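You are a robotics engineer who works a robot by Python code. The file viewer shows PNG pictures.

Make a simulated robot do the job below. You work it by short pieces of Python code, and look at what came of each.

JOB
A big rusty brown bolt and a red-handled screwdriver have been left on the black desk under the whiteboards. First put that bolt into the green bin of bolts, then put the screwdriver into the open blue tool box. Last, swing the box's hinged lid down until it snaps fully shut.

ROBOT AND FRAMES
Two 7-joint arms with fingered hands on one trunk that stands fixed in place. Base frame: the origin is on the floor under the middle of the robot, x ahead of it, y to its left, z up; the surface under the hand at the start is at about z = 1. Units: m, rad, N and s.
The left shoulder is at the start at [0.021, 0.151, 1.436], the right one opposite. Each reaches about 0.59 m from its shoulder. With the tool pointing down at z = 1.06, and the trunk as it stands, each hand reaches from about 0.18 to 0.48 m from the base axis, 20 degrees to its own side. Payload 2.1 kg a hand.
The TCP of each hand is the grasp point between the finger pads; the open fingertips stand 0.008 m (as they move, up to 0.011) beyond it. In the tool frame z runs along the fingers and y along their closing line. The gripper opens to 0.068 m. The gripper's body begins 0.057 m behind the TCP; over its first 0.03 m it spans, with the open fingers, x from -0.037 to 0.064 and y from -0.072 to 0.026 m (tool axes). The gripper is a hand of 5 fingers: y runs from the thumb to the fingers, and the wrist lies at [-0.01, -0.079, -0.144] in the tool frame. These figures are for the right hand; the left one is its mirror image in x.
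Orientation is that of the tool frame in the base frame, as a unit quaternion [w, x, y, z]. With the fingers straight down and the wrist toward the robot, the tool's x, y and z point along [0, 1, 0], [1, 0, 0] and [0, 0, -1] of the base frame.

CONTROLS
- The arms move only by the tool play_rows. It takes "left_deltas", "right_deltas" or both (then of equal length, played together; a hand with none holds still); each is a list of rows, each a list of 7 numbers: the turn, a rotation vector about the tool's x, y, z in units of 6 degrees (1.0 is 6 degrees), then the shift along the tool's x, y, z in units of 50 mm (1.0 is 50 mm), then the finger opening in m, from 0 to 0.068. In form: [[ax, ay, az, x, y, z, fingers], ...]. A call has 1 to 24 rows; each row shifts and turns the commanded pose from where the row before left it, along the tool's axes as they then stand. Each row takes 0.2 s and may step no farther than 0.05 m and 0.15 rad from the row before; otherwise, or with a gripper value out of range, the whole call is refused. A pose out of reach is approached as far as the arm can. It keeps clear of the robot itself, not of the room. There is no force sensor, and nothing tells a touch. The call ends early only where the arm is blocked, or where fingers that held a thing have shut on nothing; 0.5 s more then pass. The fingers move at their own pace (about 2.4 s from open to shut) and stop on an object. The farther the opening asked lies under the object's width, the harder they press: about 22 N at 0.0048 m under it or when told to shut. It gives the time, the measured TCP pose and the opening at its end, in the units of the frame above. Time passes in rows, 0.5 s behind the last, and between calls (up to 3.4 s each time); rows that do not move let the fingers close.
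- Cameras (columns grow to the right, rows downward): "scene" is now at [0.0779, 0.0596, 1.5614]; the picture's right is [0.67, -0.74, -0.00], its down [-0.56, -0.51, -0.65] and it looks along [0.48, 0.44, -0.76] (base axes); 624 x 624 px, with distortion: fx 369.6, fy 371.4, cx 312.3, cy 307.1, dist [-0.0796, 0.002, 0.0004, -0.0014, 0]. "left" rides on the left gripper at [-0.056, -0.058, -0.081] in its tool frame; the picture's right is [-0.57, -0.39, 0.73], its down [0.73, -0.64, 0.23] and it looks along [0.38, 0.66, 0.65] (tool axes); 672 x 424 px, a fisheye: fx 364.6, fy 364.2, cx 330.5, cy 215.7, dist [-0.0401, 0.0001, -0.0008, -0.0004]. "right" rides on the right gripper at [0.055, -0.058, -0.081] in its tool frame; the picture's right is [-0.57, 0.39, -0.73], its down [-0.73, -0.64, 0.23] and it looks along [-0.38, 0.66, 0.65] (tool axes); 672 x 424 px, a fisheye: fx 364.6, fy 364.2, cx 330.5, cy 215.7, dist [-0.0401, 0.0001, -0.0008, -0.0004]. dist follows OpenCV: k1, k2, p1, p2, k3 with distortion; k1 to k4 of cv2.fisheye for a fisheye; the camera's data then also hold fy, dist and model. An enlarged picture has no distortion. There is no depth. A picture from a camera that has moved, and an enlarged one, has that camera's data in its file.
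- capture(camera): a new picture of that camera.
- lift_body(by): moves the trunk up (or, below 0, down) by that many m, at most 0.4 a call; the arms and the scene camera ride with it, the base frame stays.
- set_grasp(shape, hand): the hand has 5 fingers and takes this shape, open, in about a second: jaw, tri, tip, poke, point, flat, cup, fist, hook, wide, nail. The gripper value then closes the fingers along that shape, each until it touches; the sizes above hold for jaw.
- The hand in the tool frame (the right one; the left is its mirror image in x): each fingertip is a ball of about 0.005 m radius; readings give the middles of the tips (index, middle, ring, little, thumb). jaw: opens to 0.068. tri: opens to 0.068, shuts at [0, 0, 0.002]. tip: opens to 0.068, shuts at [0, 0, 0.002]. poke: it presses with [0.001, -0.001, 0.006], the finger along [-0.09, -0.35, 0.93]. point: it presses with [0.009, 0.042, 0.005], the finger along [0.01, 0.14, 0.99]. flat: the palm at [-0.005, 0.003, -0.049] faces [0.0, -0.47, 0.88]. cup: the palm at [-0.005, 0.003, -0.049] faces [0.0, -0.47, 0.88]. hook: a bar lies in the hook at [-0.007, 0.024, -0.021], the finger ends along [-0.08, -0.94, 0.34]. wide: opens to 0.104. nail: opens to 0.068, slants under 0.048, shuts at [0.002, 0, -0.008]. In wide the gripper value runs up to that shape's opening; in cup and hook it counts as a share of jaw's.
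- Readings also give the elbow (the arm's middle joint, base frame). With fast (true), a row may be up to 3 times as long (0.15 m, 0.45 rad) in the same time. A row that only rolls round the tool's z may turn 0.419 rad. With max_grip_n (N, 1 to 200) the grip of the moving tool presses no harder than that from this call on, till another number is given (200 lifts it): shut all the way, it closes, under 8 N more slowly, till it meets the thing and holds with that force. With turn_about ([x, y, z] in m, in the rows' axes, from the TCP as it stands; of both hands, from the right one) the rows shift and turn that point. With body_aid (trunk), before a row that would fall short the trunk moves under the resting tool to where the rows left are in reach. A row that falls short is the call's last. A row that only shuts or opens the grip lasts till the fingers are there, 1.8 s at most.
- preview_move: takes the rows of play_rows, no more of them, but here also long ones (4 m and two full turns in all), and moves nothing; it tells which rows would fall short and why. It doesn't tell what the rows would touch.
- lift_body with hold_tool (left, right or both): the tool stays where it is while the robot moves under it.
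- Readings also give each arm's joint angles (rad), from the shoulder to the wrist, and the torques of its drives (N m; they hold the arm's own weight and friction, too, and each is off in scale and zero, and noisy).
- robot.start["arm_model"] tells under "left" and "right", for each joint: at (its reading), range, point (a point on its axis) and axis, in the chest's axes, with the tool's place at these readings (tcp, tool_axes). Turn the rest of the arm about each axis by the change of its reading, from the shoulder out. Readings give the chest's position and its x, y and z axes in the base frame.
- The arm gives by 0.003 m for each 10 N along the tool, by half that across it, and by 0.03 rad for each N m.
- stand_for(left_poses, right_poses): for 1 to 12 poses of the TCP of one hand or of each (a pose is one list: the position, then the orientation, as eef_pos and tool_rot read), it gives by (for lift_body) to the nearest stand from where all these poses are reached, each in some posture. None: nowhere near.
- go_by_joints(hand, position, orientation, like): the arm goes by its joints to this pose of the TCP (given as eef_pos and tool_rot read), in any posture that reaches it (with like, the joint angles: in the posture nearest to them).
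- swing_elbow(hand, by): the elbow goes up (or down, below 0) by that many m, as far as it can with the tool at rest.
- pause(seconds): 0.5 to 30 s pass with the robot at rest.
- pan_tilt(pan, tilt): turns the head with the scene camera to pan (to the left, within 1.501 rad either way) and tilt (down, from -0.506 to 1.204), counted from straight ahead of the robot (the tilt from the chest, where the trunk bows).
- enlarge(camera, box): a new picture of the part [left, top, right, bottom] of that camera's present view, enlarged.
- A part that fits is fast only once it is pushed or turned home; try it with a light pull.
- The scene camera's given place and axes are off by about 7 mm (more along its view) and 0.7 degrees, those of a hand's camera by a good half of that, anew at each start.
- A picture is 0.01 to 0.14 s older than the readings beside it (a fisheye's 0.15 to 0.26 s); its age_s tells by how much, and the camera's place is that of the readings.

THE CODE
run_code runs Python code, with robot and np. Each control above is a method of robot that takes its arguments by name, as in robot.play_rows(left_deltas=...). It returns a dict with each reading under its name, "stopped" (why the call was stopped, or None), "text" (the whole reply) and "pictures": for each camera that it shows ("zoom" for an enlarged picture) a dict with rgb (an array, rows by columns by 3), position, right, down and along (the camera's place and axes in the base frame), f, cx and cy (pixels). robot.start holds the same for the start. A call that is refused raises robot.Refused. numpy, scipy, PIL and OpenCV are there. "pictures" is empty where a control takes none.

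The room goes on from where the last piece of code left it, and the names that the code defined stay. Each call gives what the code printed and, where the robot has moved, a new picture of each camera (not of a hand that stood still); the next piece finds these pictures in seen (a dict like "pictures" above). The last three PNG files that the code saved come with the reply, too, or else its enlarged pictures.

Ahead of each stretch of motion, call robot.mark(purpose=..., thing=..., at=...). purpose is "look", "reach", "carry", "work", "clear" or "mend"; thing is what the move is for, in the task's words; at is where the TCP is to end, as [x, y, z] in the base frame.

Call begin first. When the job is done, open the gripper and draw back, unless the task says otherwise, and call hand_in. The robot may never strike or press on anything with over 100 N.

Request:
begin()

```text
The code runs in /workdir/runs/start0.
t: 0.0
left_eef_pos: [0.2567, 0.3284, 1.4989]
left_tool_rot: [0.0, 0.707, 0.707, 0.0]
left_gripper_width: 0.0675
left_shape: jaw
left_fingertips: [[-0.0041, 0.0384, 0.002], [0.0071, 0.039, 0.003], [0.018, 0.0393, 0.0001], [0.0277, 0.0374, -0.0116], [0.0001, -0.0386, 0.0021]]
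left_joint angles: [0.108, 1.77, 0.726, 1.696, 1.761, -1.717, 0.258]
left_joint torques: [2.08, 4.61, 1.37, -0.7, -0.03, 0.12, 0.04]
left_elbow: [0.0322, 0.3593, 1.4968]
right_eef_pos: [0.3953, 0.0259, 1.5389]
right_tool_rot: [0.0, 0.708, 0.707, -0.001]
right_gripper_width: 0.0678
right_shape: jaw
right_fingertips: [[0.0043, 0.0382, 0.0019], [-0.007, 0.0389, 0.0036], [-0.0175, 0.0389, -0.0001], [-0.0279, 0.0372, -0.0127], [0.0007, -0.0394, 0.0007]]
right_joint angles: [2.243, -0.106, -1.443, 0.62, -1.663, 1.658, -2.416]
right_joint torques: [5.14, 1.57, 1.12, -0.59, -0.09, -0.19, -0.03]
right_elbow: [0.1867, -0.101, 1.5724]
trunk travel left (down, up): [-0.675, 0.229]
chest position: [0.0052, 0.0026, 1.4359]
chest axes: [[1.0, 0.0, -0.0092], [0.0, 1.0, -0.0024], [0.0092, 0.0024, 1.0]]
head pan, tilt: [0.74, 0.862]
at 0 s; pictures: scene, right, left
```

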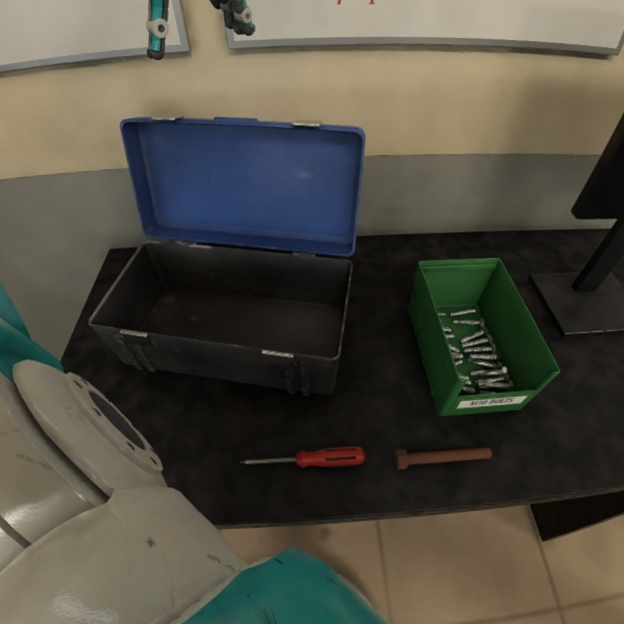

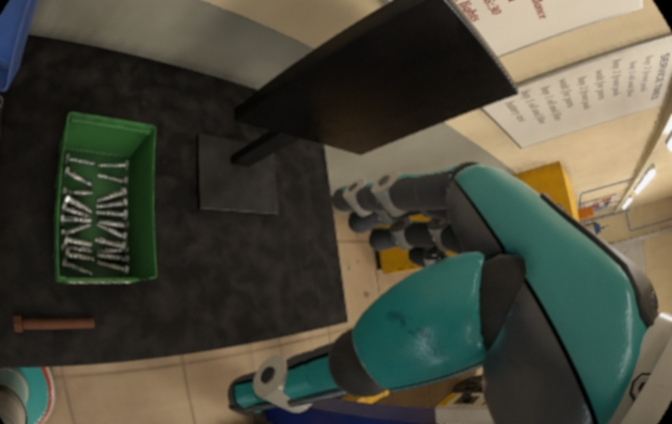

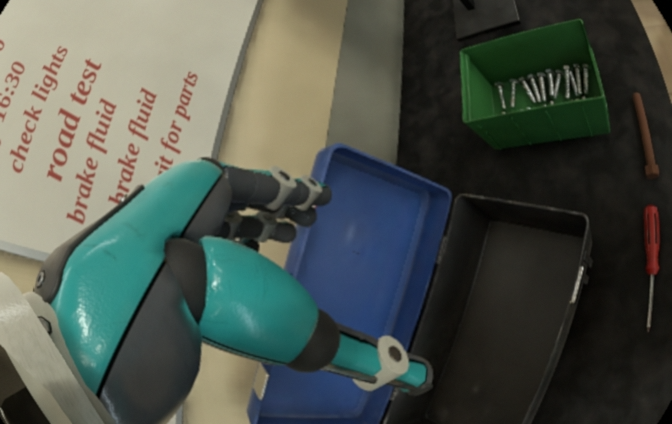

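```python
import json, cv2
from PIL import Image
s=robot.start
print(s.keys())
for k,p in s['pictures'].items():
    print(k,{a:(np.round(b,4).tolist() if not isinstance(b,str) else b) for a,b in p.items() if a!='rgb'})
print(s['arm_model'])
z1=robot.enlarge(camera='scene',box=[220,390,380,530])
z2=robot.enlarge(camera='scene',box=[370,390,520,530])
z3=robot.enlarge(camera='scene',box=[70,100,380,410])
for z in (z1,z2,z3):
    print({a:(np.round(b,4).tolist() if not isinstance(b,str) else b) for a,b in z['pictures']['zoom'].items() if a!='rgb'}, z['pictures']['zoom']['rgb'].shape)
```

```text
dict_keys(['stopped', 'text', 't', 'left_eef_pos', 'left_tool_rot', 'left_gripper_width', 'left_shape', 'left_fingertips', 'left_joint angles', 'left_joint torques', 'left_elbow', 'right_eef_pos', 'right_tool_rot', 'right_gripper_width', 'right_shape', 'right_fingertips', 'right_joint angles', 'right_joint torques', 'right_elbow', 'trunk travel left (down, up)', 'chest position', 'chest axes', 'head pan, tilt', 'pictures', 'arm_model'])
scene {'position': [0.0779, 0.0596, 1.5614], 'right': [0.6747, -0.7381, -0.0003], 'down': [-0.5626, -0.514, -0.6475], 'along': [0.4778, 0.4371, -0.762], 'f': 369.6, 'cx': 312.3, 'cy': 307.1, 'fy': 371.4, 'dist': [-0.0796, 0.002, 0.0004, -0.0014, 0.0], 'model': 'radial', 'age_s': 0.029}
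right {'position': [0.3397, 0.0811, 1.62], 'right': [0.3878, -0.5655, 0.7279], 'down': [-0.6409, -0.733, -0.228], 'along': [0.6625, -0.378, -0.6467], 'f': 364.6, 'cx': 330.5, 'cy': 215.7, 'fy': 364.2, 'dist': [-0.0401, 0.0001, -0.0008, -0.0004], 'model': 'fisheye', 'age_s': 0.178}
left {'position': [0.197, 0.274, 1.5806], 'right': [-0.3866, -0.5668, -0.7275], 'down': [-0.6404, 0.7327, -0.2307], 'along': [0.6637, 0.3767, -0.6462], 'f': 364.6, 'cx': 330.5, 'cy': 215.7, 'fy': 364.2, 'dist': [-0.0401, 0.0001, -0.0008, -0.0004], 'model': 'fisheye', 'age_s': 0.166}
{'left': {'at': [0.10891, 1.76994, 0.72536, 1.69698, 1.76174, -1.71688, 0.25796], 'range': [[-1.15192, 2.96706], [-0.40143, 2.56563], [-2.56563, 2.56563], [0.03491, 2.51327], [-2.86234, 2.86234], [-2.00713, 2.00713], [-3.00197, 3.00197]], 'point': [[0.0156, 0.0883, 0.0004], [0.0156, 0.1475, 0.0006], [0.0141, 0.2116, 0.0136], [0.0277, 0.3581, 0.0625], [0.0724, 0.3658, 0.1149], [0.1641, 0.3308, 0.2107], [0.1977, 0.331, 0.1672]], 'axis': [[0.0, -1.0, -0.0024], [0.9937, -0.0002, 0.1117], [0.0221, -0.9798, -0.199], [0.7412, 0.1496, -0.6544], [-0.6684, 0.2552, -0.6986], [-0.202, -0.9663, -0.1598], [-0.611, -0.0032, 0.7917]], 'slides': [False, False, False, False, False, False, False], 'tcp': [0.245, 0.3215, 0.0678], 'tool_axes': [[0.0, 1.0, 0.0041], [0.9999, -0.0001, 0.0115], [0.0115, 0.0041, -0.9999]]}, 'right': {'at': [2.24205, -0.10664, -1.44286, 0.62046, -1.6626, 1.65824, -2.41571], 'range': [[-1.15192, 2.96706], [-0.40143, 2.56563], [-2.56563, 2.56563], [0.03491, 2.51327], [-2.86234, 2.86234], [-2.00713, 2.00713], [-3.00197, 3.00197]], 'point': [[0.0156, -0.0951, 0.0], [0.0156, -0.1542, -0.0001], [0.0665, -0.1474, 0.0406], [0.1811, -0.1063, 0.1364], [0.2306, -0.0826, 0.1788], [0.3043, 0.0077, 0.251], [0.3378, 0.0078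, 0.2074]], 'axis': [[0.0, -1.0, -0.0024], [0.6244, 0.0019, -0.7811], [0.7767, 0.105, 0.6211], [-0.6087, -0.1288, 0.7829], [0.5376, 0.6588, 0.5263], [-0.5253, 0.7499, -0.4021], [0.6102, 0.0025, -0.7923]], 'slides': [False, False, False, False, False, False, False], 'tcp': [0.385, 0.0181, 0.108], 'tool_axes': [[0.0008, 1.0, 0.0039], [0.9999, -0.0009, 0.0105], [0.0105, 0.0039, -0.9999]]}}
{'position': [0.0779, 0.0596, 1.5614], 'right': [0.6747, -0.7381, -0.0003], 'down': [-0.5626, -0.514, -0.6475], 'along': [0.4778, 0.4371, -0.762], 'f': 1392.5, 'cx': 359.1, 'cy': -276.8, 'age_s': 0.029} (624, 624, 3)
{'position': [0.0779, 0.0596, 1.5614], 'right': [0.6747, -0.7381, -0.0003], 'down': [-0.5626, -0.514, -0.6475], 'along': [0.4778, 0.4371, -0.762], 'f': 1409.7, 'cx': -221.6, 'cy': -296.7, 'age_s': 0.029} (624, 624, 3)
{'position': [0.0779, 0.0596, 1.5614], 'right': [0.6747, -0.7381, -0.0003], 'down': [-0.5626, -0.514, -0.6475], 'along': [0.4778, 0.4371, -0.762], 'f': 702.2, 'cx': 490.9, 'cy': 419.9, 'age_s': 0.029} (624, 624, 3)
at 0 s; pictures: 002_zoom.png, 003_zoom.png, 004_zoom.png
```

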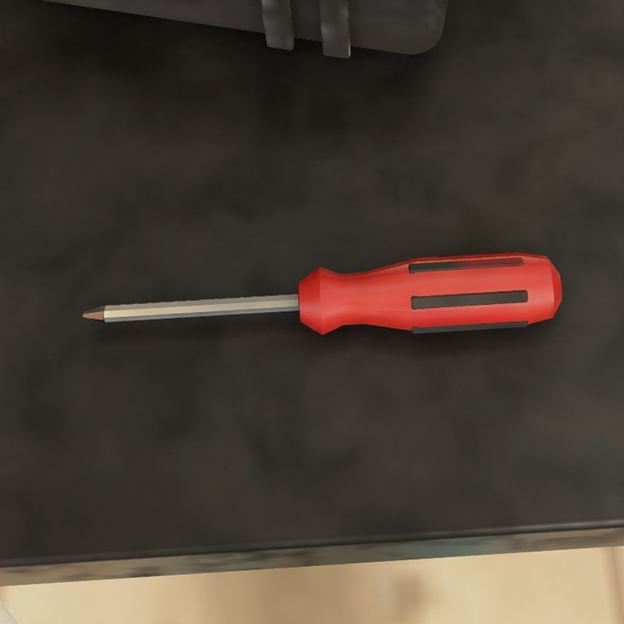

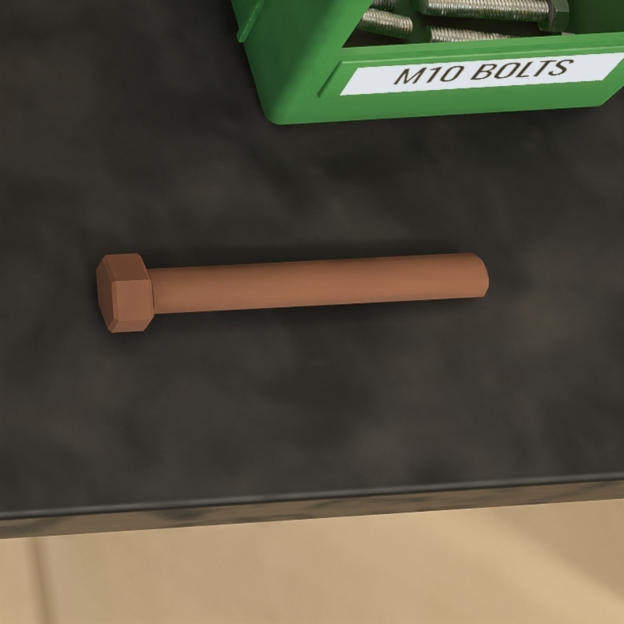

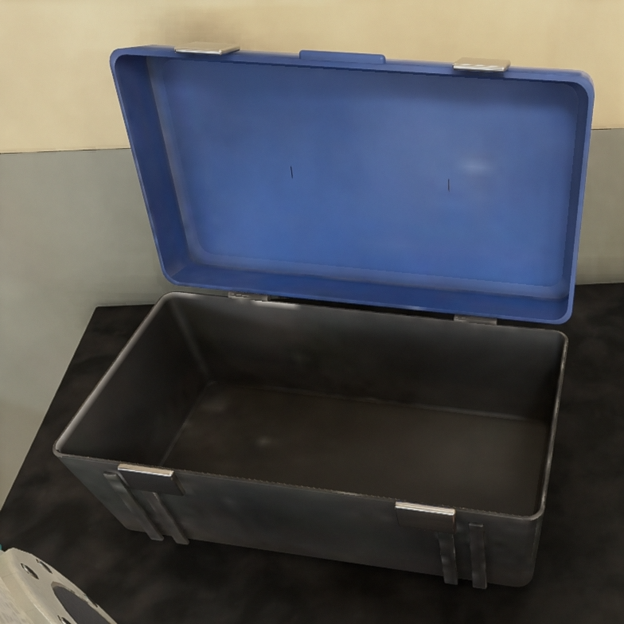

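```python
from scipy.spatial.transform import Rotation as Rot
def ray(p,u,v):
    f=p['f']; fy=p.get('fy',f)
    K=np.array([[f,0,p['cx']],[0,fy,p['cy']],[0,0,1.]])
    pt=np.array([[[u,v]]],float)
    m=p.get('model')
    if m=='fisheye': x,y=cv2.fisheye.undistortPoints(pt,K,np.array(p['dist'],float))[0,0]
    elif m: x,y=cv2.undistortPoints(pt,K,np.array(p['dist'],float))[0,0]
    else: x,y=(u-p['cx'])/f,(v-p['cy'])/fy
    d=x*np.array(p['right'])+y*np.array(p['down'])+np.array(p['along'])
    return np.array(p['position'],float),d/np.linalg.norm(d)
def proj(p,X):
    X=np.atleast_2d(np.array(X,float))-np.array(p['position'])
    c=X@np.array([p['right'],p['down'],p['along']]).T
    f=p['f']; fy=p.get('fy',f)
    K=np.array([[f,0,p['cx']],[0,fy,p['cy']],[0,0,1.]])
    m=p.get('model')
    if m=='fisheye': return cv2.fisheye.projectPoints(c[None],np.zeros(3),np.zeros(3),K,np.array(p['dist'],float))[0].reshape(-1,2)
    return cv2.projectPoints(c,np.zeros(3),np.zeros(3),K,np.array(p['dist'],float) if m else None)[0].reshape(-1,2)
def onz(p,u,v,z):
    o,d=ray(p,u,v); return o+d*(z-o[2])/d[2]
def tri(*obs):
    A=np.zeros((3,3));b=np.zeros(3);rs=[]
    for p,u,v in obs:
        o,d=ray(p,u,v);M=np.eye(3)-np.outer(d,d);A+=M;b+=M@o;rs.append((o,M))
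    X=np.linalg.solve(A,b)
    return X,[round(float(np.linalg.norm(M@(X-o))),4) for o,M in rs]
np.set_printoptions(precision=4,suppress=True,linewidth=160)
S0=s['pictures']
Z1,Z2,Z3=[z['pictures']['zoom'] for z in (z1,z2,z3)]
def zoom(c,b): return robot.enlarge(camera=c,box=b)['pictures']['zoom']
R1=zoom('right',[0,265,120,385])
L1=zoom('left',[560,80,672,192])
L2=zoom('left',[532,200,672,340])
for z in (R1,L1,L2): print({a:(np.round(b,4).tolist() if not isinstance(b,str) else b) for a,b in z.items() if a!='rgb'},z['rgb'].shape)
```

```text
{'position': [0.3397, 0.0811, 1.62], 'right': [0.3878, -0.5655, 0.7279], 'down': [-0.6409, -0.733, -0.228], 'along': [0.6625, -0.378, -0.6467], 'f': 702.9, 'cx': 1141.6, 'cy': -11.9, 'age_s': 0.178} (672, 672, 3)
{'position': [0.197, 0.274, 1.5806], 'right': [-0.3866, -0.5668, -0.7275], 'down': [-0.6404, 0.7327, -0.2307], 'along': [0.6637, 0.3767, -0.6462], 'f': 746.1, 'cx': -556.8, 'cy': 609.0, 'age_s': 0.166} (672, 672, 3)
{'position': [0.197, 0.274, 1.5806], 'right': [-0.3866, -0.5668, -0.7275], 'down': [-0.6404, 0.7327, -0.2307], 'along': [0.6637, 0.3767, -0.6462], 'f': 679.7, 'cx': -426.2, 'cy': 158.8, 'age_s': 0.166} (672, 672, 3)
at 0 s; pictures: 005_zoom.png, 006_zoom.png, 007_zoom.png
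```

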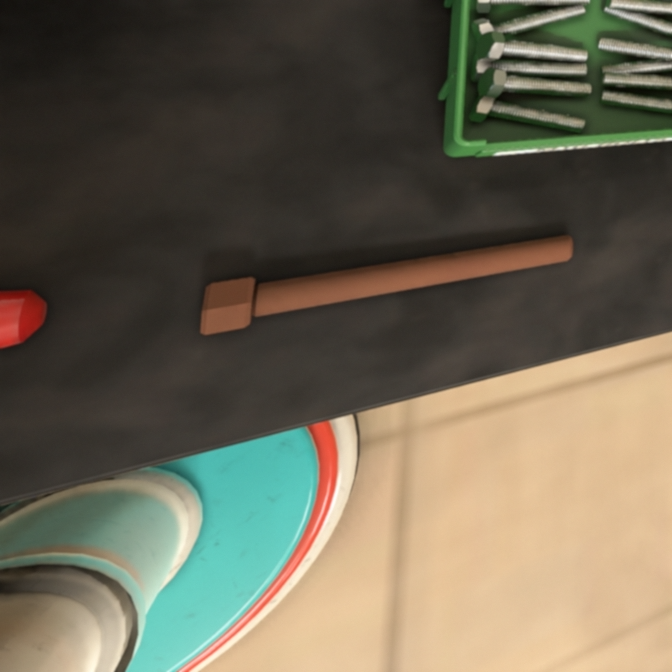

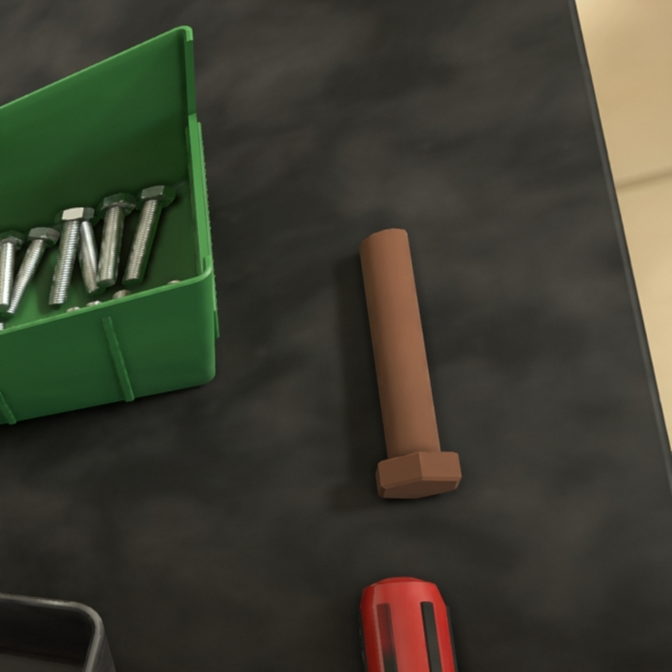

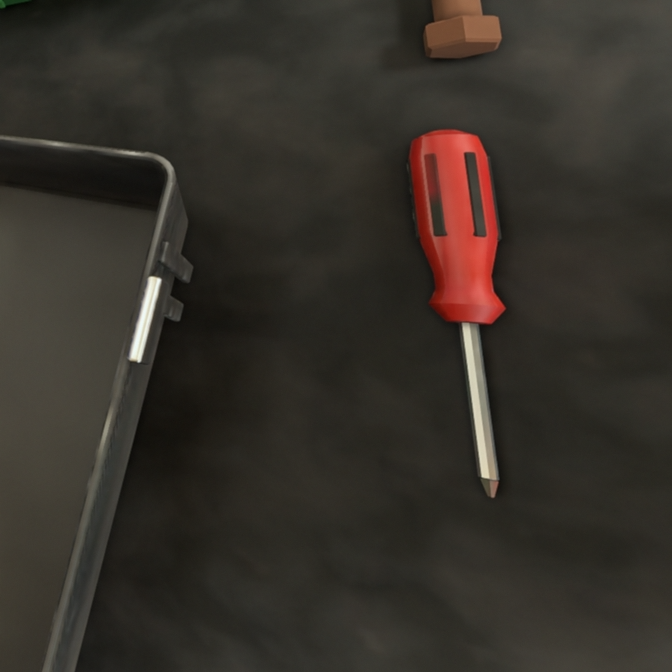

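```python
print('bolt tip',tri((Z2,482,275),(R1,572,248),(L1,384,240)))
print('bolt head end',tri((Z2,107,293),(R1,204,308),(L1,419,489)))
print('sd tip',tri((Z1,82,316),(L2,493,497)))
print('sd butt',tri((Z1,561,287),(R1,46,310),(L2,442,135)))
print('sd collar',tri((Z1,300,303),(L2,469,318)))
R2=zoom('right',[30,100,200,300])
L3=zoom('left',[450,0,620,170])
Z4=zoom('scene',[395,245,575,425])
```

```text
bolt tip (array([ 0.3946, -0.0106,  1.0011]), [0.0069, 0.0035, 0.0041])
bolt head end (array([0.2911, 0.093 , 1.0063]), [0.0067, 0.0049, 0.0039])
sd tip (array([0.136 , 0.2651, 0.9782]), [0.0004, 0.0004])
sd butt (array([0.2662, 0.1328, 1.0018]), [0.0068, 0.0049, 0.0039])
sd collar (array([0.1986, 0.2025, 0.982 ]), [0.0, 0.0])
at 0 s; pictures: 008_zoom.png, 009_zoom.png, 010_zoom.png
```

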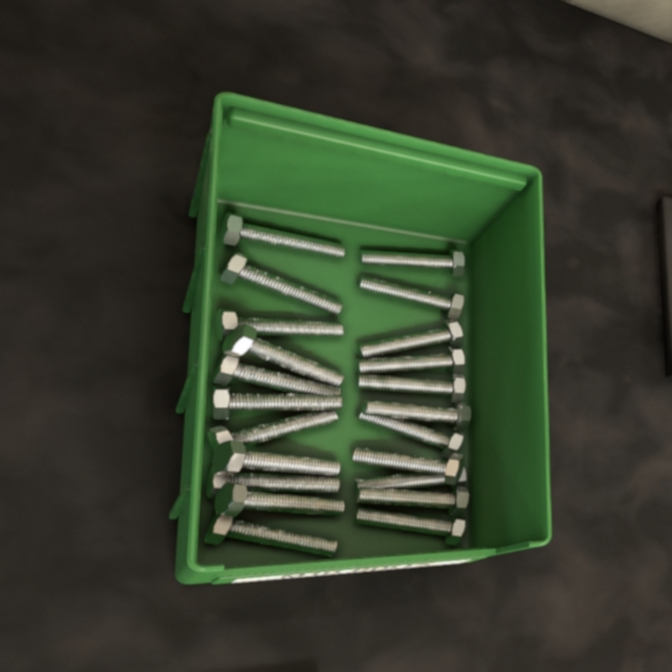

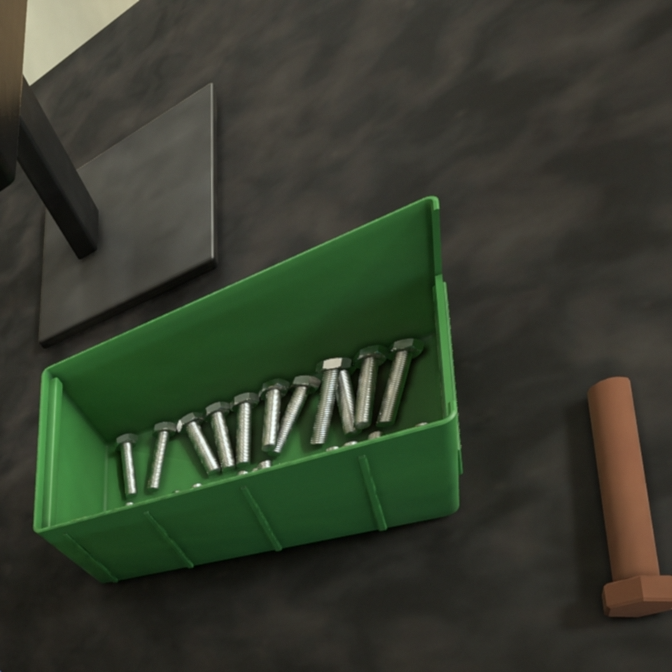

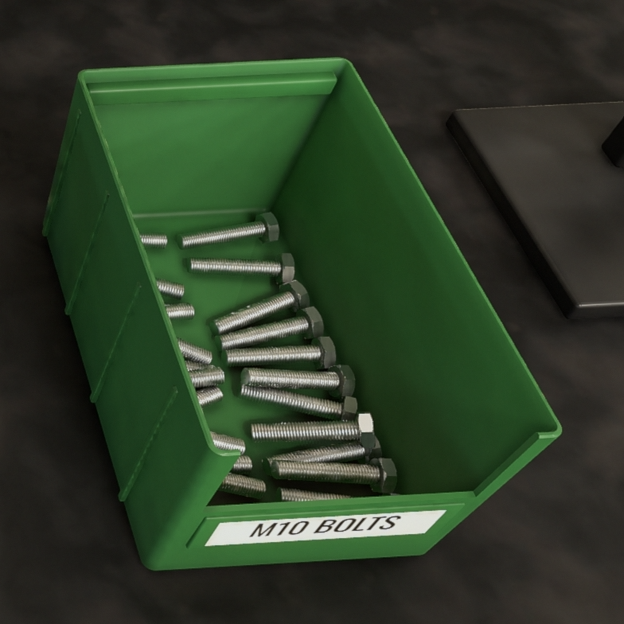

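```python
L4=zoom('left',[290,120,500,330])
L5=zoom('left',[380,180,624,424])
L6=zoom('left',[230,250,430,424])
```

```text
at 0 s; pictures: 011_zoom.png, 012_zoom.png, 013_zoom.png
```

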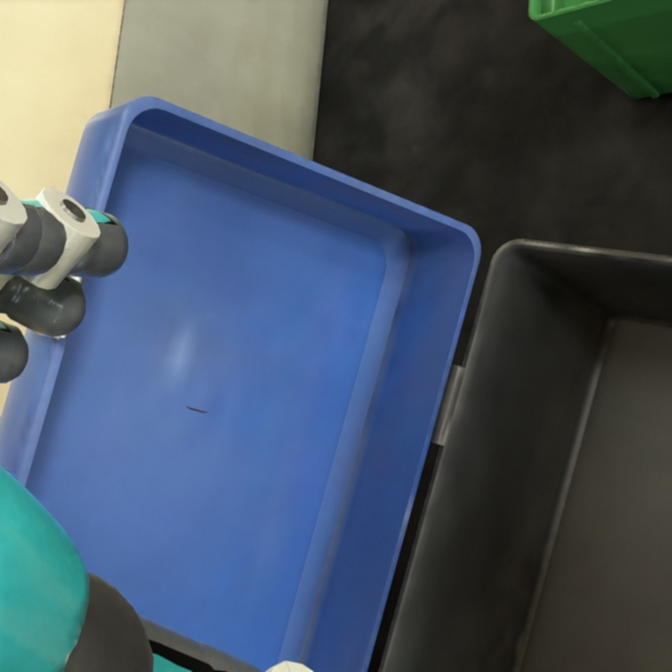

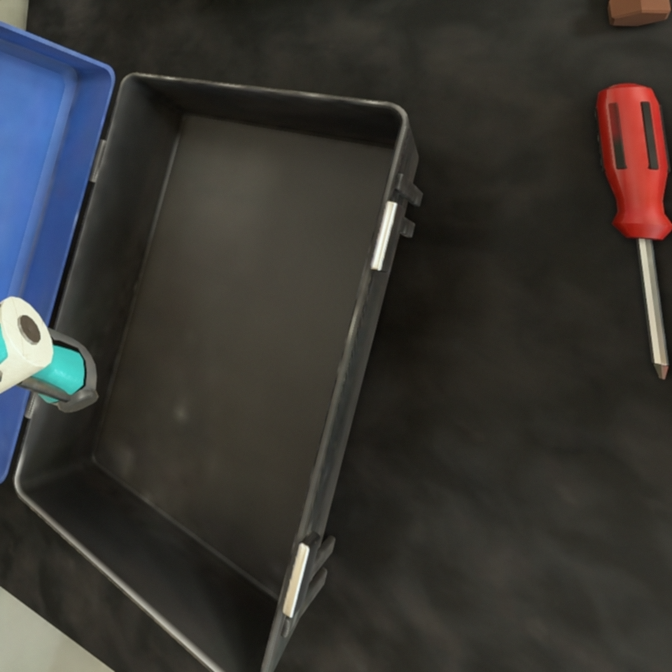

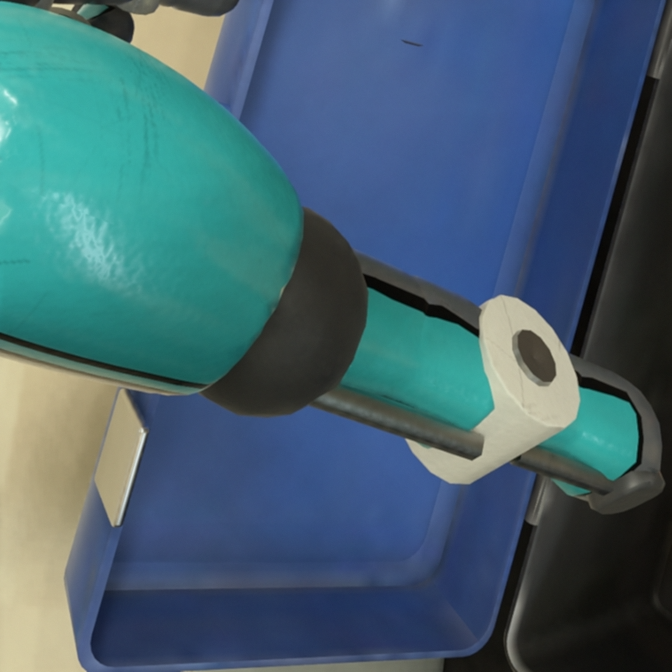

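```python
Z5=zoom('scene',[100,100,250,260])
Z6=zoom('scene',[230,110,390,270])
Z7=zoom('scene',[220,250,380,410])
```

```text
at 0 s; pictures: 014_zoom.png, 015_zoom.png, 016_zoom.png
```

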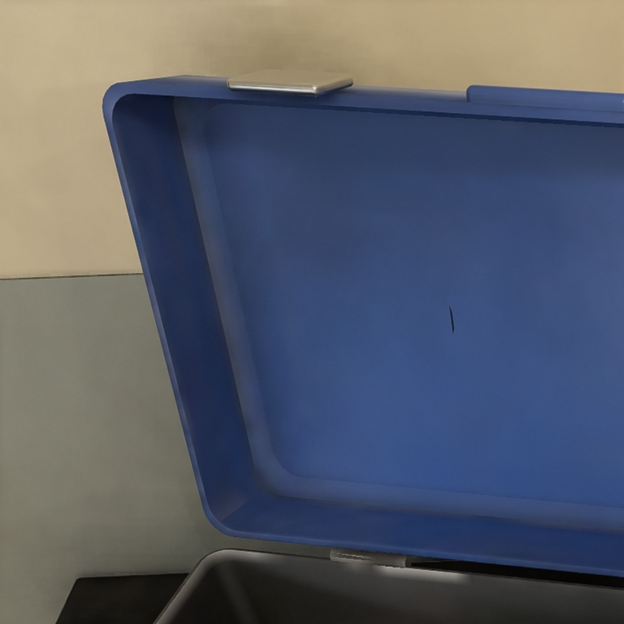

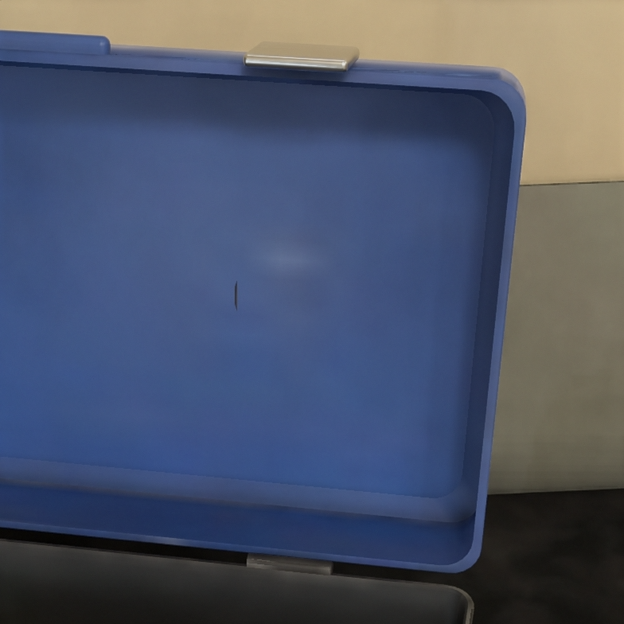

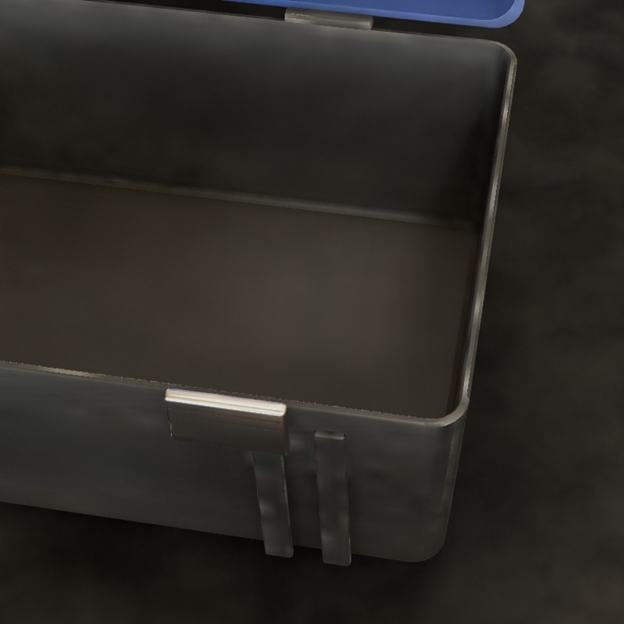

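```python
from scipy.optimize import least_squares
for p in (Z1,Z2,Z3,Z4,Z5,Z6,Z7,S0['scene']): p['cam']='scene'
for p in (R1,R2,S0['right']): p['cam']='right'
for p in (L1,L2,L3,L4,L5,L6,S0['left']): p['cam']='left'
OBS={
'bolt tip':[(Z2,482,275),(R1,572,248),(L1,384,240)],
'bolt head':[(Z2,107,293),(R1,204,308),(L1,419,489)],
'sd tip':[(Z1,82,316),(L2,493,497)],
'sd butt':[(Z1,561,287),(R1,46,310),(L2,442,135)],
'sd collar':[(Z1,300,303),(L2,469,318)],
'sd stripe a':[(Z1,412,303),(L2,480,236)],
'sd stripe b':[(Z1,527,297),(L2,470,153)],
'bin BL':[(Z4,82,72),(R2,220,96),(L3,37,529)],
'bin BR':[(Z4,347,61),(R2,540,170),(L3,45,370)],
'bin FR':[(Z4,559,434),(R2,549,543),(L3,436,199)],
'bin FL':[(Z4,214,453),(R2,190,570),(L3,454,418)],
'bin FL bottom':[(Z4,148,569),(R2,178,581),(L3,458,512)],
'mon base FL top':[(Z4,575,306),(L3,214,259),(S0['right'],200,208)],
'mon base BL top':[(Z4,453,110),(L3,39,341),(S0['right'],199,135)],
'box latchR r':[(Z7,286,405),(L2,154,277)],
'box latchR l':[(Z7,166,391),(L2,135,361)],
'box latchL r':[(Z3,173,471),(L5,304,544)],
'box latchL l':[(Z3,119,465),(L5,288,615)],
'box FR':[(Z7,460,418),(L2,166,159)],
'box BR':[(Z7,511,48),(L4,502,246)],
'box BL':[(Z3,167,294),(L5,18,490)],
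'lid TR':[(Z6,517,93),(L4,136,101)],
'lid BR':[(Z6,475,566),(L4,476,232)],
'lid TL':[(Z5,108,90),(L6,82,664)],
'lid BL':[(Z5,213,530),(L6,487,647)],
'lid mark':[(Z6,236,295),(L4,197,409)],
'hingeR r':[(Z6,333,567),(L4,459,366)],
'hingeR l':[(Z6,248,559),(L4,438,444)],
'lid latchL l':[(Z5,228,86),(L6,118,526)],
'lid latchL r':[(Z5,317,92),(L6,146,430)],
}
CAL={c:np.zeros(6) for c in ('scene','left','right')}
def corr(p,cal=None):
    cal=CAL if cal is None else cal
    c=cal[p['cam']]; q=dict(p)
    M=np.array([p['right'],p['down'],p['along']]).T
    q['position']=np.array(p['position'])+M@c[:3]
    M2=M@Rot.from_rotvec(c[3:]).as_matrix()
    q['right'],q['down'],q['along']=M2.T
    return q
def bundle(OBS,extra=None):
    names=list(OBS)
    X0=np.array([tri(*OBS[n])[0] for n in names])
    loc=[]
    for i,n in enumerate(names):
        for p,u,v in OBS[n]:
            M=np.array([p['right'],p['down'],p['along']]).T
            o,d=ray(p,u,v); loc.append((i,p['cam'],o,M,np.linalg.solve(M,d)))
    cams=['scene','left','right']
    sig={'scene':[.004,.004,.007]+[.007]*3,'left':[.0025,.0025,.004]+[.004]*3,'right':[.0025,.0025,.004]+[.004]*3}
    def f(x):
        cal={c:x[6*i:6*i+6] for i,c in enumerate(cams)}; X=x[18:].reshape(-1,3); r=[]
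        Rc={c:Rot.from_rotvec(cal[c][3:]).as_matrix() for c in cams}
        for i,c,o,M,dl in loc:
            v=X[i]-(o+M@cal[c][:3]); d=M@Rc[c]@dl
            r+=list(np.cross(v/np.linalg.norm(v),d)/0.0015)
        for c in cams: r+=list(cal[c]/sig[c])
        if extra: r+=extra(dict(zip(names,X)))
        return np.array(r)
    sol=least_squares(f,np.r_[np.zeros(18),X0.ravel()],loss='soft_l1')
    cal={c:sol.x[6*i:6*i+6] for i,c in enumerate(cams)}
    return cal,dict(zip(names,sol.x[18:].reshape(-1,3)))
def ex(P):
    r=[]
    for g in (['bin BL','bin BR','bin FR','bin FL'],['box FR','box BR','box BL'],['box latchR r','box latchR l','box latchL r','box latchL l'],['lid TR','lid TL'],['lid BR','lid BL'],['mon base FL top','mon base BL top']):
        z=np.array([P[n][2] for n in g]); r+=list((z-z.mean())/0.002)
    return r
CAL,P=bundle(OBS,ex)
print(CAL)
for n in P: print(n,P[n],tri(*[(corr(p),u,v) for p,u,v in OBS[n]])[1])
```

```text
{'scene': array([-0.0016, -0.0027,  0.0049,  0.003 , -0.0001,  0.0086]), 'left': array([-0.0001,  0.0004, -0.0022, -0.003 ,  0.0036, -0.0095]), 'right': array([ 0.0003,  0.0008,  0.0042, -0.0006,  0.0023,  0.0015])}
bolt tip [ 0.3947 -0.0097  1.0053] [0.0009, 0.0006, 0.0011]
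bolt head [0.2918 0.0932 1.0115] [0.0003, 0.0003, 0.0001]
sd tip [0.1365 0.2607 1.0106] [0.0003, 0.0003]
sd butt [0.2672 0.1326 1.0074] [0.0006, 0.0001, 0.0007]
sd collar [0.1958 0.2016 1.0124] [0.0011, 0.0011]
sd stripe a [0.2213 0.1685 1.0209] [0.0002, 0.0002]
sd stripe b [0.2516 0.1378 1.0212] [0.0001, 0.0001]
bin BL [0.5546 0.244  1.1261] [0.0003, 0.0004, 0.0005]
bin BR [0.6605 0.1422 1.1246] [0.0004, 0.0006, 0.0003]
bin FR [ 0.4972 -0.0213  1.1232] [0.0007, 0.0007, 0.0007]
bin FL [0.3928 0.0819 1.1242] [0.0004, 0.0001, 0.0005]
bin FL bottom [0.3982 0.0812 1.0027] [0.0006, 0.0007, 0.0004]
mon base FL top [ 0.6908 -0.0206  1.0172] [0.0002, 0.0005, 0.0007]
mon base BL top [0.8014 0.089  1.018 ] [0.0005, 0.0014, 0.0017]
box latchR r [0.2731 0.2778 1.1233] [0.0002, 0.0002]
box latchR l [0.2484 0.3147 1.1232] [0.0001, 0.0001]
box latchL r [0.1536 0.4649 1.123 ] [0.0003, 0.0003]
box latchL l [0.1289 0.5015 1.1228] [0.0001, 0.0001]
box FR [0.3133 0.2287 1.1196] [0.0001, 0.0001]
box BR [0.4804 0.3371 1.1196] [0.0004, 0.0004]
box BL [0.2659 0.6614 1.1205] [0.0007, 0.0007]
lid TR [0.5289 0.3701 1.3212] [0.0, 0.0]
lid BR [0.4905 0.3402 1.1281] [0.0008, 0.0008]
lid TL [0.3185 0.6965 1.3208] [0.0001, 0.0001]
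lid BL [0.2746 0.6668 1.1283] [0.0007, 0.0007]
lid mark [0.4838 0.4823 1.2126] [0.0003, 0.0003]
hingeR r [0.4485 0.3922 1.1238] [0.0004, 0.0004]
hingeR l [0.4267 0.4258 1.1235] [0.0001, 0.0001]
lid latchL l [0.3451 0.6404 1.329 ] [0.0002, 0.0002]
lid latchL r [0.3659 0.6084 1.3288] [0.0001, 0.0001]
at 0 s; pictures: none, as the robot has not moved
```

```python
AM=s['arm_model']
def q2R(q): return Rot.from_quat([q[1],q[2],q[3],q[0]]).as_matrix()
def R2q(R): 
    x,y,z,w=Rot.from_matrix(R).as_quat(); return [float(w),float(x),float(y),float(z)]
def rv(v):
    v=np.array(v,float); t=np.linalg.norm(v)
    if t<1e-12: return np.eye(3)
    k=v/t; K=np.array([[0,-k[2],k[1]],[k[2],0,-k[0]],[-k[1],k[0],0]])
    return np.eye(3)+np.sin(t)*K+(1-np.cos(t))*K@K
for h in AM:
    for k in ('at','range','point','axis','tcp','tool_axes'): AM[h][k]=np.array(AM[h][k],float)
    AM[h]['axis']/=np.linalg.norm(AM[h]['axis'],axis=1)[:,None]
CH0=np.array(s['chest position']); CA0=np.array(s['chest axes']).T
def fk(h,q,ch=CH0,ca=CA0,full=False):
    m=AM[h]; R=ca.copy(); t=np.array(ch,float); pts=[];axs=[]
    for i in range(7):
        p=m['point'][i]; pts.append(R@p+t); axs.append(R@m['axis'][i])
        Ri=rv(m['axis'][i]*(q[i]-m['at'][i])); t=t+R@(p-Ri@p); R=R@Ri
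    pos=R@m['tcp']+t; Rt=R@m['tool_axes'].T
    return (pos,Rt,np.array(pts),np.array(axs)) if full else (pos,Rt)
for h in AM:
    p,R,pts,axs=fk(h,s[h+'_joint angles'],full=True); print(p,s[h+'_eef_pos'],'\n',R,'\n',pts)
DOWN=np.array([[0,1,0],[1,0,0],[0,0,-1.]]).T
D=np.pi/180
def ori(yaw,tx=0,ty=0): return rv([0,0,yaw*D])@DOWN@rv([0,ty*D,0])@rv([tx*D,0,0])
def pose(p,R): return [float(a) for a in p]+R2q(R)
import time
for h in ('left','right'):
  for p,R in (([.338,.047,1.01],ori(45)),([.49,.075,1.05],ori(-30)),([.49,.075,1.05],ori(110)),([.49,.075,1.05],ori(45)),([.6,.075,1.05],ori(0)),([.7,.075,1.05],ori(0))):
    t0=time.time(); r=robot.stand_for(**{h+'_poses':[pose(p,R)]}); print(h,p,r,round(time.time()-t0,1))
```

```text
[0.2509 0.3245 1.5007] [0.2567, 0.3284, 1.4989] 
 [[-0.0011  1.      0.0022]
 [ 1.      0.001   0.0016]
 [ 0.0016  0.0022 -1.    ]] 
 [[0.0208 0.0909 1.4359]
 [0.0208 0.1501 1.436 ]
 [0.0194 0.2142 1.4489]
 [0.0335 0.3608 1.4973]
 [0.0787 0.3687 1.5493]
 [0.1713 0.3341 1.6443]
 [0.2045 0.3342 1.6005]]
[0.3913 0.0206 1.5408] [0.3953, 0.0259, 1.5389] 
 [[ 0.0017  1.      0.0027]
 [ 1.     -0.0017  0.0018]
 [ 0.0018  0.0027 -1.    ]] 
 [[ 0.0208 -0.0925  1.436 ]
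 [ 0.0208 -0.1516  1.436 ]
 [ 0.072  -0.1447  1.4763]
 [ 0.1875 -0.1035  1.5711]
 [ 0.2373 -0.0798  1.613 ]
 [ 0.3117  0.0106  1.6844]
 [ 0.3449  0.0106  1.6406]]
left [0.338, 0.047, 1.01] {'stopped': None, 'text': 'by: -0.2', 'by': -0.2, 'pictures': {}} 0.2
left [0.49, 0.075, 1.05] {'stopped': None, 'text': 'by: -0.3', 'by': -0.3, 'pictures': {}} 0.2
left [0.49, 0.075, 1.05] {'stopped': None, 'text': 'by: None', 'by': None, 'pictures': {}} 0.2
left [0.49, 0.075, 1.05] {'stopped': None, 'text': 'by: None', 'by': None, 'pictures': {}} 0.2
left [0.6, 0.075, 1.05] {'stopped': None, 'text': 'by: None', 'by': None, 'pictures': {}} 0.2
left [0.7, 0.075, 1.05] {'stopped': None, 'text': 'by: None', 'by': None, 'pictures': {}} 0.2
right [0.338, 0.047, 1.01] {'stopped': None, 'text': 'by: -0.2', 'by': -0.2, 'pictures': {}} 0.2
right [0.49, 0.075, 1.05] {'stopped': None, 'text': 'by: None', 'by': None, 'pictures': {}} 0.2
right [0.49, 0.075, 1.05] {'stopped': None, 'text': 'by: None', 'by': None, 'pictures': {}} 0.2
right [0.49, 0.075, 1.05] {'stopped': None, 'text': 'by: None', 'by': None, 'pictures': {}} 0.2
right [0.6, 0.075, 1.05] {'stopped': None, 'text': 'by: None', 'by': None, 'pictures': {}} 0.2
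right [0.7, 0.075, 1.05] {'stopped': None, 'text': 'by: None', 'by': None, 'pictures': {}} 0.2
at 0 s; pictures: scene
```

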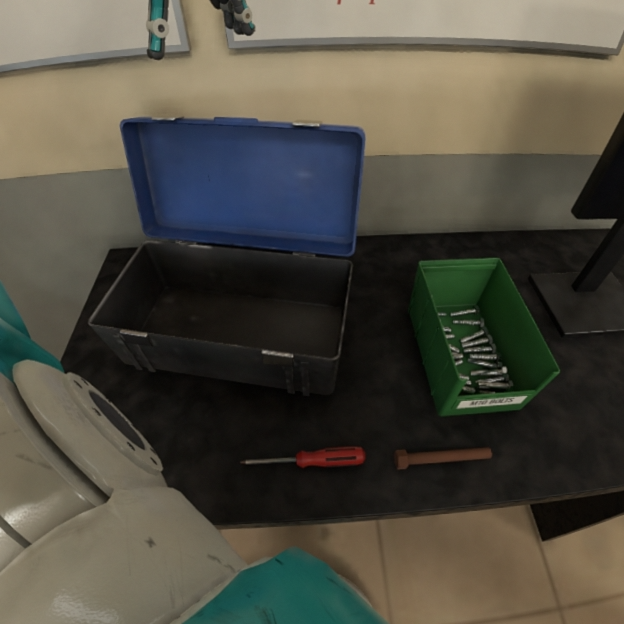

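```python
OFF=np.array([0.005,0.0045,-0.002])
def ik(h,p,R,q0,by=0,iters=80):
    q=np.array(q0,float); lo,hi=AM[h]['range'].T; ch=CH0+OFF+[0,0,by]
    for i in range(iters):
        pos,Rt,pts,axs=fk(h,q,ch,full=True)
        e=np.r_[np.array(p)-pos,0.2*Rot.from_matrix(R@Rt.T).as_rotvec()]
        if np.linalg.norm(e)<2e-4: break
        J=np.r_[np.cross(axs,pos-pts).T,0.2*axs.T]
        dq=J.T@np.linalg.solve(J@J.T+1e-4*np.eye(6),e)
        dq*=min(1,0.3/np.abs(dq).max()); q=np.clip(q+dq,lo+.02,hi-.02)
    return q,np.linalg.norm(e),pts
rng=np.random.default_rng(0)
def family(h,p,R,by,n=30):
    lo,hi=AM[h]['range'].T; out=[]
    for i in range(n):
        q,e,pts=ik(h,p,R,rng.uniform(lo,hi),by)
        if e<1e-3: out.append((q,pts))
    out.sort(key=lambda a:a[1][3][2]); return out
Zc={k:corr(v) for k,v in dict(Z1=Z1,Z2=Z2,Z3=Z3,Z4=Z4,R1=R1,L1=L1,L2=L2,S=S0['scene']).items()}
print('desk edge',onz(Zc['Z2'],0,513,1),onz(Zc['Z2'],623,474,1),onz(Zc['Z1'],0,561,1))
print('desk left edge',onz(Zc['Z3'],97,306,1),onz(Zc['Z3'],0,510,1))
print('bolt shaft',onz(Zc['Z2'],300,262,1.01),onz(Zc['Z2'],300,307,1.01),'head',onz(Zc['Z2'],125,254,1.012),onz(Zc['Z2'],128,332,1.012),onz(Zc['Z2'],148,291,1.012))
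print('sd handle',onz(Zc['Z1'],470,254,1.013),onz(Zc['Z1'],472,331,1.013))
print(ori(45,0,12))
for nm,p,R,by in (('bolt',[.341,.044,1.01],ori(45,0,12),-.24),('bin',[.521,.084,1.06],ori(-42,0,28),-.24)):
    print(nm)
    for q,pts in family('left',p,R,by): print(np.round(q,2),pts[3],pts[5])
```

```text
desk edge [0.2085 0.0797 1.    ] [ 0.3661 -0.0771  1.    ] [0.0639 0.2227 1.    ]
desk left edge [0.2487 0.8694 1.    ] [0.0396 0.6594 1.    ]
bolt shaft [0.3514 0.0445 1.01  ] [0.3365 0.0364 1.01  ] head [0.3085 0.0958 1.012 ] [0.2851 0.0793 1.012 ] [0.3027 0.0818 1.012 ]
sd handle [0.2523 0.1654 1.013 ] [0.2305 0.1467 1.013 ]
[[-0.6917  0.7071 -0.147 ]
 [ 0.6917  0.7071  0.147 ]
 [ 0.2079  0.     -0.9781]]
bolt
[ 1.51  0.18 -1.67  1.59 -2.08  1.99 -1.08] [0.2445 0.168  1.1759] [ 0.2993 -0.0263  1.1527]
[ 1.51  0.18 -1.67  1.59 -2.08  1.99 -1.08] [0.2445 0.168  1.1759] [ 0.2993 -0.0263  1.1527]
[ 1.73  0.12 -1.94  1.59 -1.83  1.76 -0.98] [0.2443 0.1583 1.2176] [ 0.2992 -0.0263  1.1527]
[ 1.76  0.11 -1.98  1.59 -1.79  1.72 -0.97] [0.2435 0.1554 1.2247] [ 0.2993 -0.0263  1.1527]
[ 2.06 -0.1  -2.37  1.59  1.71 -1.34  2.18] [0.2252 0.1157 1.278 ] [ 0.2992 -0.0263  1.1527]
[ 2.13 -0.18 -2.47  1.59 -1.32  1.23 -0.98] [0.2169 0.1009 1.2882] [ 0.2993 -0.0263  1.1527]
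bin
[ 1.14 -0.16 -0.02  0.88 -0.02 -1.23 -0.77] [0.232  0.1196 1.1264] [0.4228 0.0933 1.1916]
[ 1.17 -0.31  0.33  0.88  2.84  1.21  2.2 ] [0.2284 0.0956 1.1324] [0.4228 0.0934 1.1916]
[ 1.17 -0.31  0.33  0.88  2.84  1.21  2.2 ] [0.2284 0.0956 1.1324] [0.4228 0.0934 1.1916]
[ 1.17 -0.31  0.33  0.88  2.84  1.21  2.2 ] [0.2284 0.0956 1.1324] [0.4228 0.0934 1.1916]
[ 1.2  -0.37  0.49  0.88  2.72  1.18  2.12] [0.2269 0.086  1.1378] [0.4228 0.0934 1.1916]
[ 1.2  -0.38  0.52  0.88  2.7   1.18  2.11] [0.2268 0.0849 1.1386] [0.4228 0.0936 1.1916]
[ 1.2  -0.38  0.52  0.88  2.7   1.18  2.11] [0.2268 0.0849 1.1387] [0.4228 0.0936 1.1916]
[ 1.37  0.22 -1.06  0.88 -2.34  1.05  2.85] [0.2416 0.1802 1.1609] [0.4228 0.0934 1.1916]
[ 1.8   0.21 -2.14  0.88  1.62 -0.63 -0.07] [0.2417 0.1784 1.228 ] [0.4226 0.0934 1.1916]
[ 1.86  0.16 -2.33  0.88  1.81 -0.54 -0.1 ] [0.2405 0.1706 1.2383] [0.4226 0.0934 1.1916]
[ 1.88  0.14 -2.39  0.88  1.89 -0.51 -0.12] [0.2401 0.1673 1.2414] [0.4227 0.0933 1.1916]
at 0 s; pictures: none, as the robot has not moved
```

```python
from scipy.interpolate import CubicSpline, PchipInterpolator
from scipy.spatial.transform import Slerp
ST=dict(s)
def upd(r):
    for k,v in r.items():
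        if k!='pictures': ST[k]=v
    return r
def cur(h): return np.array(ST[h+'_eef_pos'],float),q2R(ST[h+'_tool_rot'])
def rows_from(p,R,poses):
    rows=[]
    for p2,R2,g in poses:
        w=Rot.from_matrix(R.T@R2).as_rotvec(); d=R.T@(np.array(p2)-p)
        rows.append([float(a) for a in np.r_[w/(6*D),d/0.05,g]]); p,R=np.array(p2),R2
    return rows
def path(wps,step=0.04,astep=0.13,n=None,ease=True):
    # wps: list of (p,R,g), the first is the start; smooth curve through them
    Ps=np.array([w[0] for w in wps],float); Rs=Rot.from_matrix([w[1] for w in wps]); G=np.array([w[2] for w in wps],float)
    L=[max(np.linalg.norm(Ps[i+1]-Ps[i])/step,(Rs[i].inv()*Rs[i+1]).magnitude()/astep,1e-3) for i in range(len(wps)-1)]
    T=np.r_[0,np.cumsum(L)]; fp=PchipInterpolator(T,Ps); fr=Slerp(T,Rs)
    N=n or max(1,int(np.ceil(T[-1])))
    while True:
        w=np.ones(N)
        if ease and N>=4: w[0]=w[-1]=0.5
        ts=np.minimum(np.cumsum(w)/w.sum()*T[-1],T[-1])
        out=[(fp(t),fr(t).as_matrix(),float(np.interp(t,T,G))) for t in ts]
        rr=np.array(rows_from(Ps[0],wps[0][1],out))
        if n or (np.linalg.norm(rr[:,:3],axis=1).max()*6*D<0.148 and np.linalg.norm(rr[:,3:6],axis=1).max()*0.05<min(0.049,step*1.25)): return out
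        N+=1
def plan(h,wps,g0=None,**k):
    p,R=cur(h); g0=GR[h] if g0 is None else g0
    return rows_from(p,R,path([(p,R,g0)]+wps,**k))
GR={'left':0.068,'right':0.068}
def show(r,hs=('left',)):
    print('t',r.get('t'),'stopped',r['stopped'],'chest',r.get('chest position'))
    for h in hs:
        p,R=cur(h); print(h,p,'z',R[:,2],'y',R[:,1],'w',ST[h+'_gripper_width'],'\n q',ST[h+'_joint angles'],'elbow',ST[h+'_elbow'],'\n tq',ST[h+'_joint torques'])
def play(left=None,right=None,**k):
    a={}
    if left is not None: a['left_deltas']=left
    if right is not None: a['right_deltas']=right
    r=upd(robot.play_rows(**a,**k))
    if left is not None: GR['left']=left[-1][6]
    if right is not None: GR['right']=right[-1][6]
    show(r,[h for h,x in (('left',left),('right',right)) if x is not None]); return r
lr=plan('left',[([.345,.04,1.35],ori(45,0,12),.05)])
rr=plan('right',[([.30,-.24,1.50],ori(0),.068)],n=len(lr))
print(len(lr))
pv=robot.preview_move(left_deltas=lr,right_deltas=rr); print({k:v for k,v in pv.items() if k!='pictures'})
pv=robot.preview_move(right_deltas=rr); print(pv['text'])
```

```text
9
{'stopped': None, 'text': 'left hand would fall short: row 7, 8, 9 (row 7: joint 1, 2 at its end (1 is at the shoulder); short by 0.021 m and 0.052 rad; another posture of the arm reaches the last pose; with body_aid the robot looks for a place from which the rows are in reach)\nleft fingertips at the last pose, as now bent (base frame): [[0.372, 0.063, 1.348], [0.365, 0.071, 1.349], [0.358, 0.078, 1.355], [0.351, 0.082, 1.368], [0.315, 0.011, 1.35]]\nright fingertips at the last pose, as now bent (base frame): [[0.336, -0.238, 1.497], [0.337, -0.249, 1.496], [0.337, -0.26, 1.499], [0.335, -0.27, 1.511], [0.259, -0.243, 1.498]]', 'left hand would fall short': 'row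 7, 8, 9 (row 7: joint 1, 2 at its end (1 is at the shoulder); short by 0.021 m and 0.052 rad; another posture of the arm reaches the last pose; with body_aid the robot looks for a place from which the rows are in reach)', 'left fingertips at the last pose, as now bent (base frame)': [[0.372, 0.063, 1.348], [0.365, 0.071, 1.349], [0.358, 0.078, 1.355], [0.351, 0.082, 1.368], [0.315, 0.011, 1.35]], 'right fingertips at the last pose, as now bent (base frame)': [[0.336, -0.238, 1.497], [0.337, -0.249, 1.496], [0.337, -0.26, 1.499], [0.335, -0.27, 1.511], [0.259, -0.243, 1.498]]}
every row is in reach
right fingertips at the last pose, as now bent (base frame): [[0.336, -0.238, 1.497], [0.337, -0.249, 1.496], [0.337, -0.26, 1.499], [0.335, -0.27, 1.511], [0.259, -0.243, 1.498]]
at 0 s; pictures: scene
```

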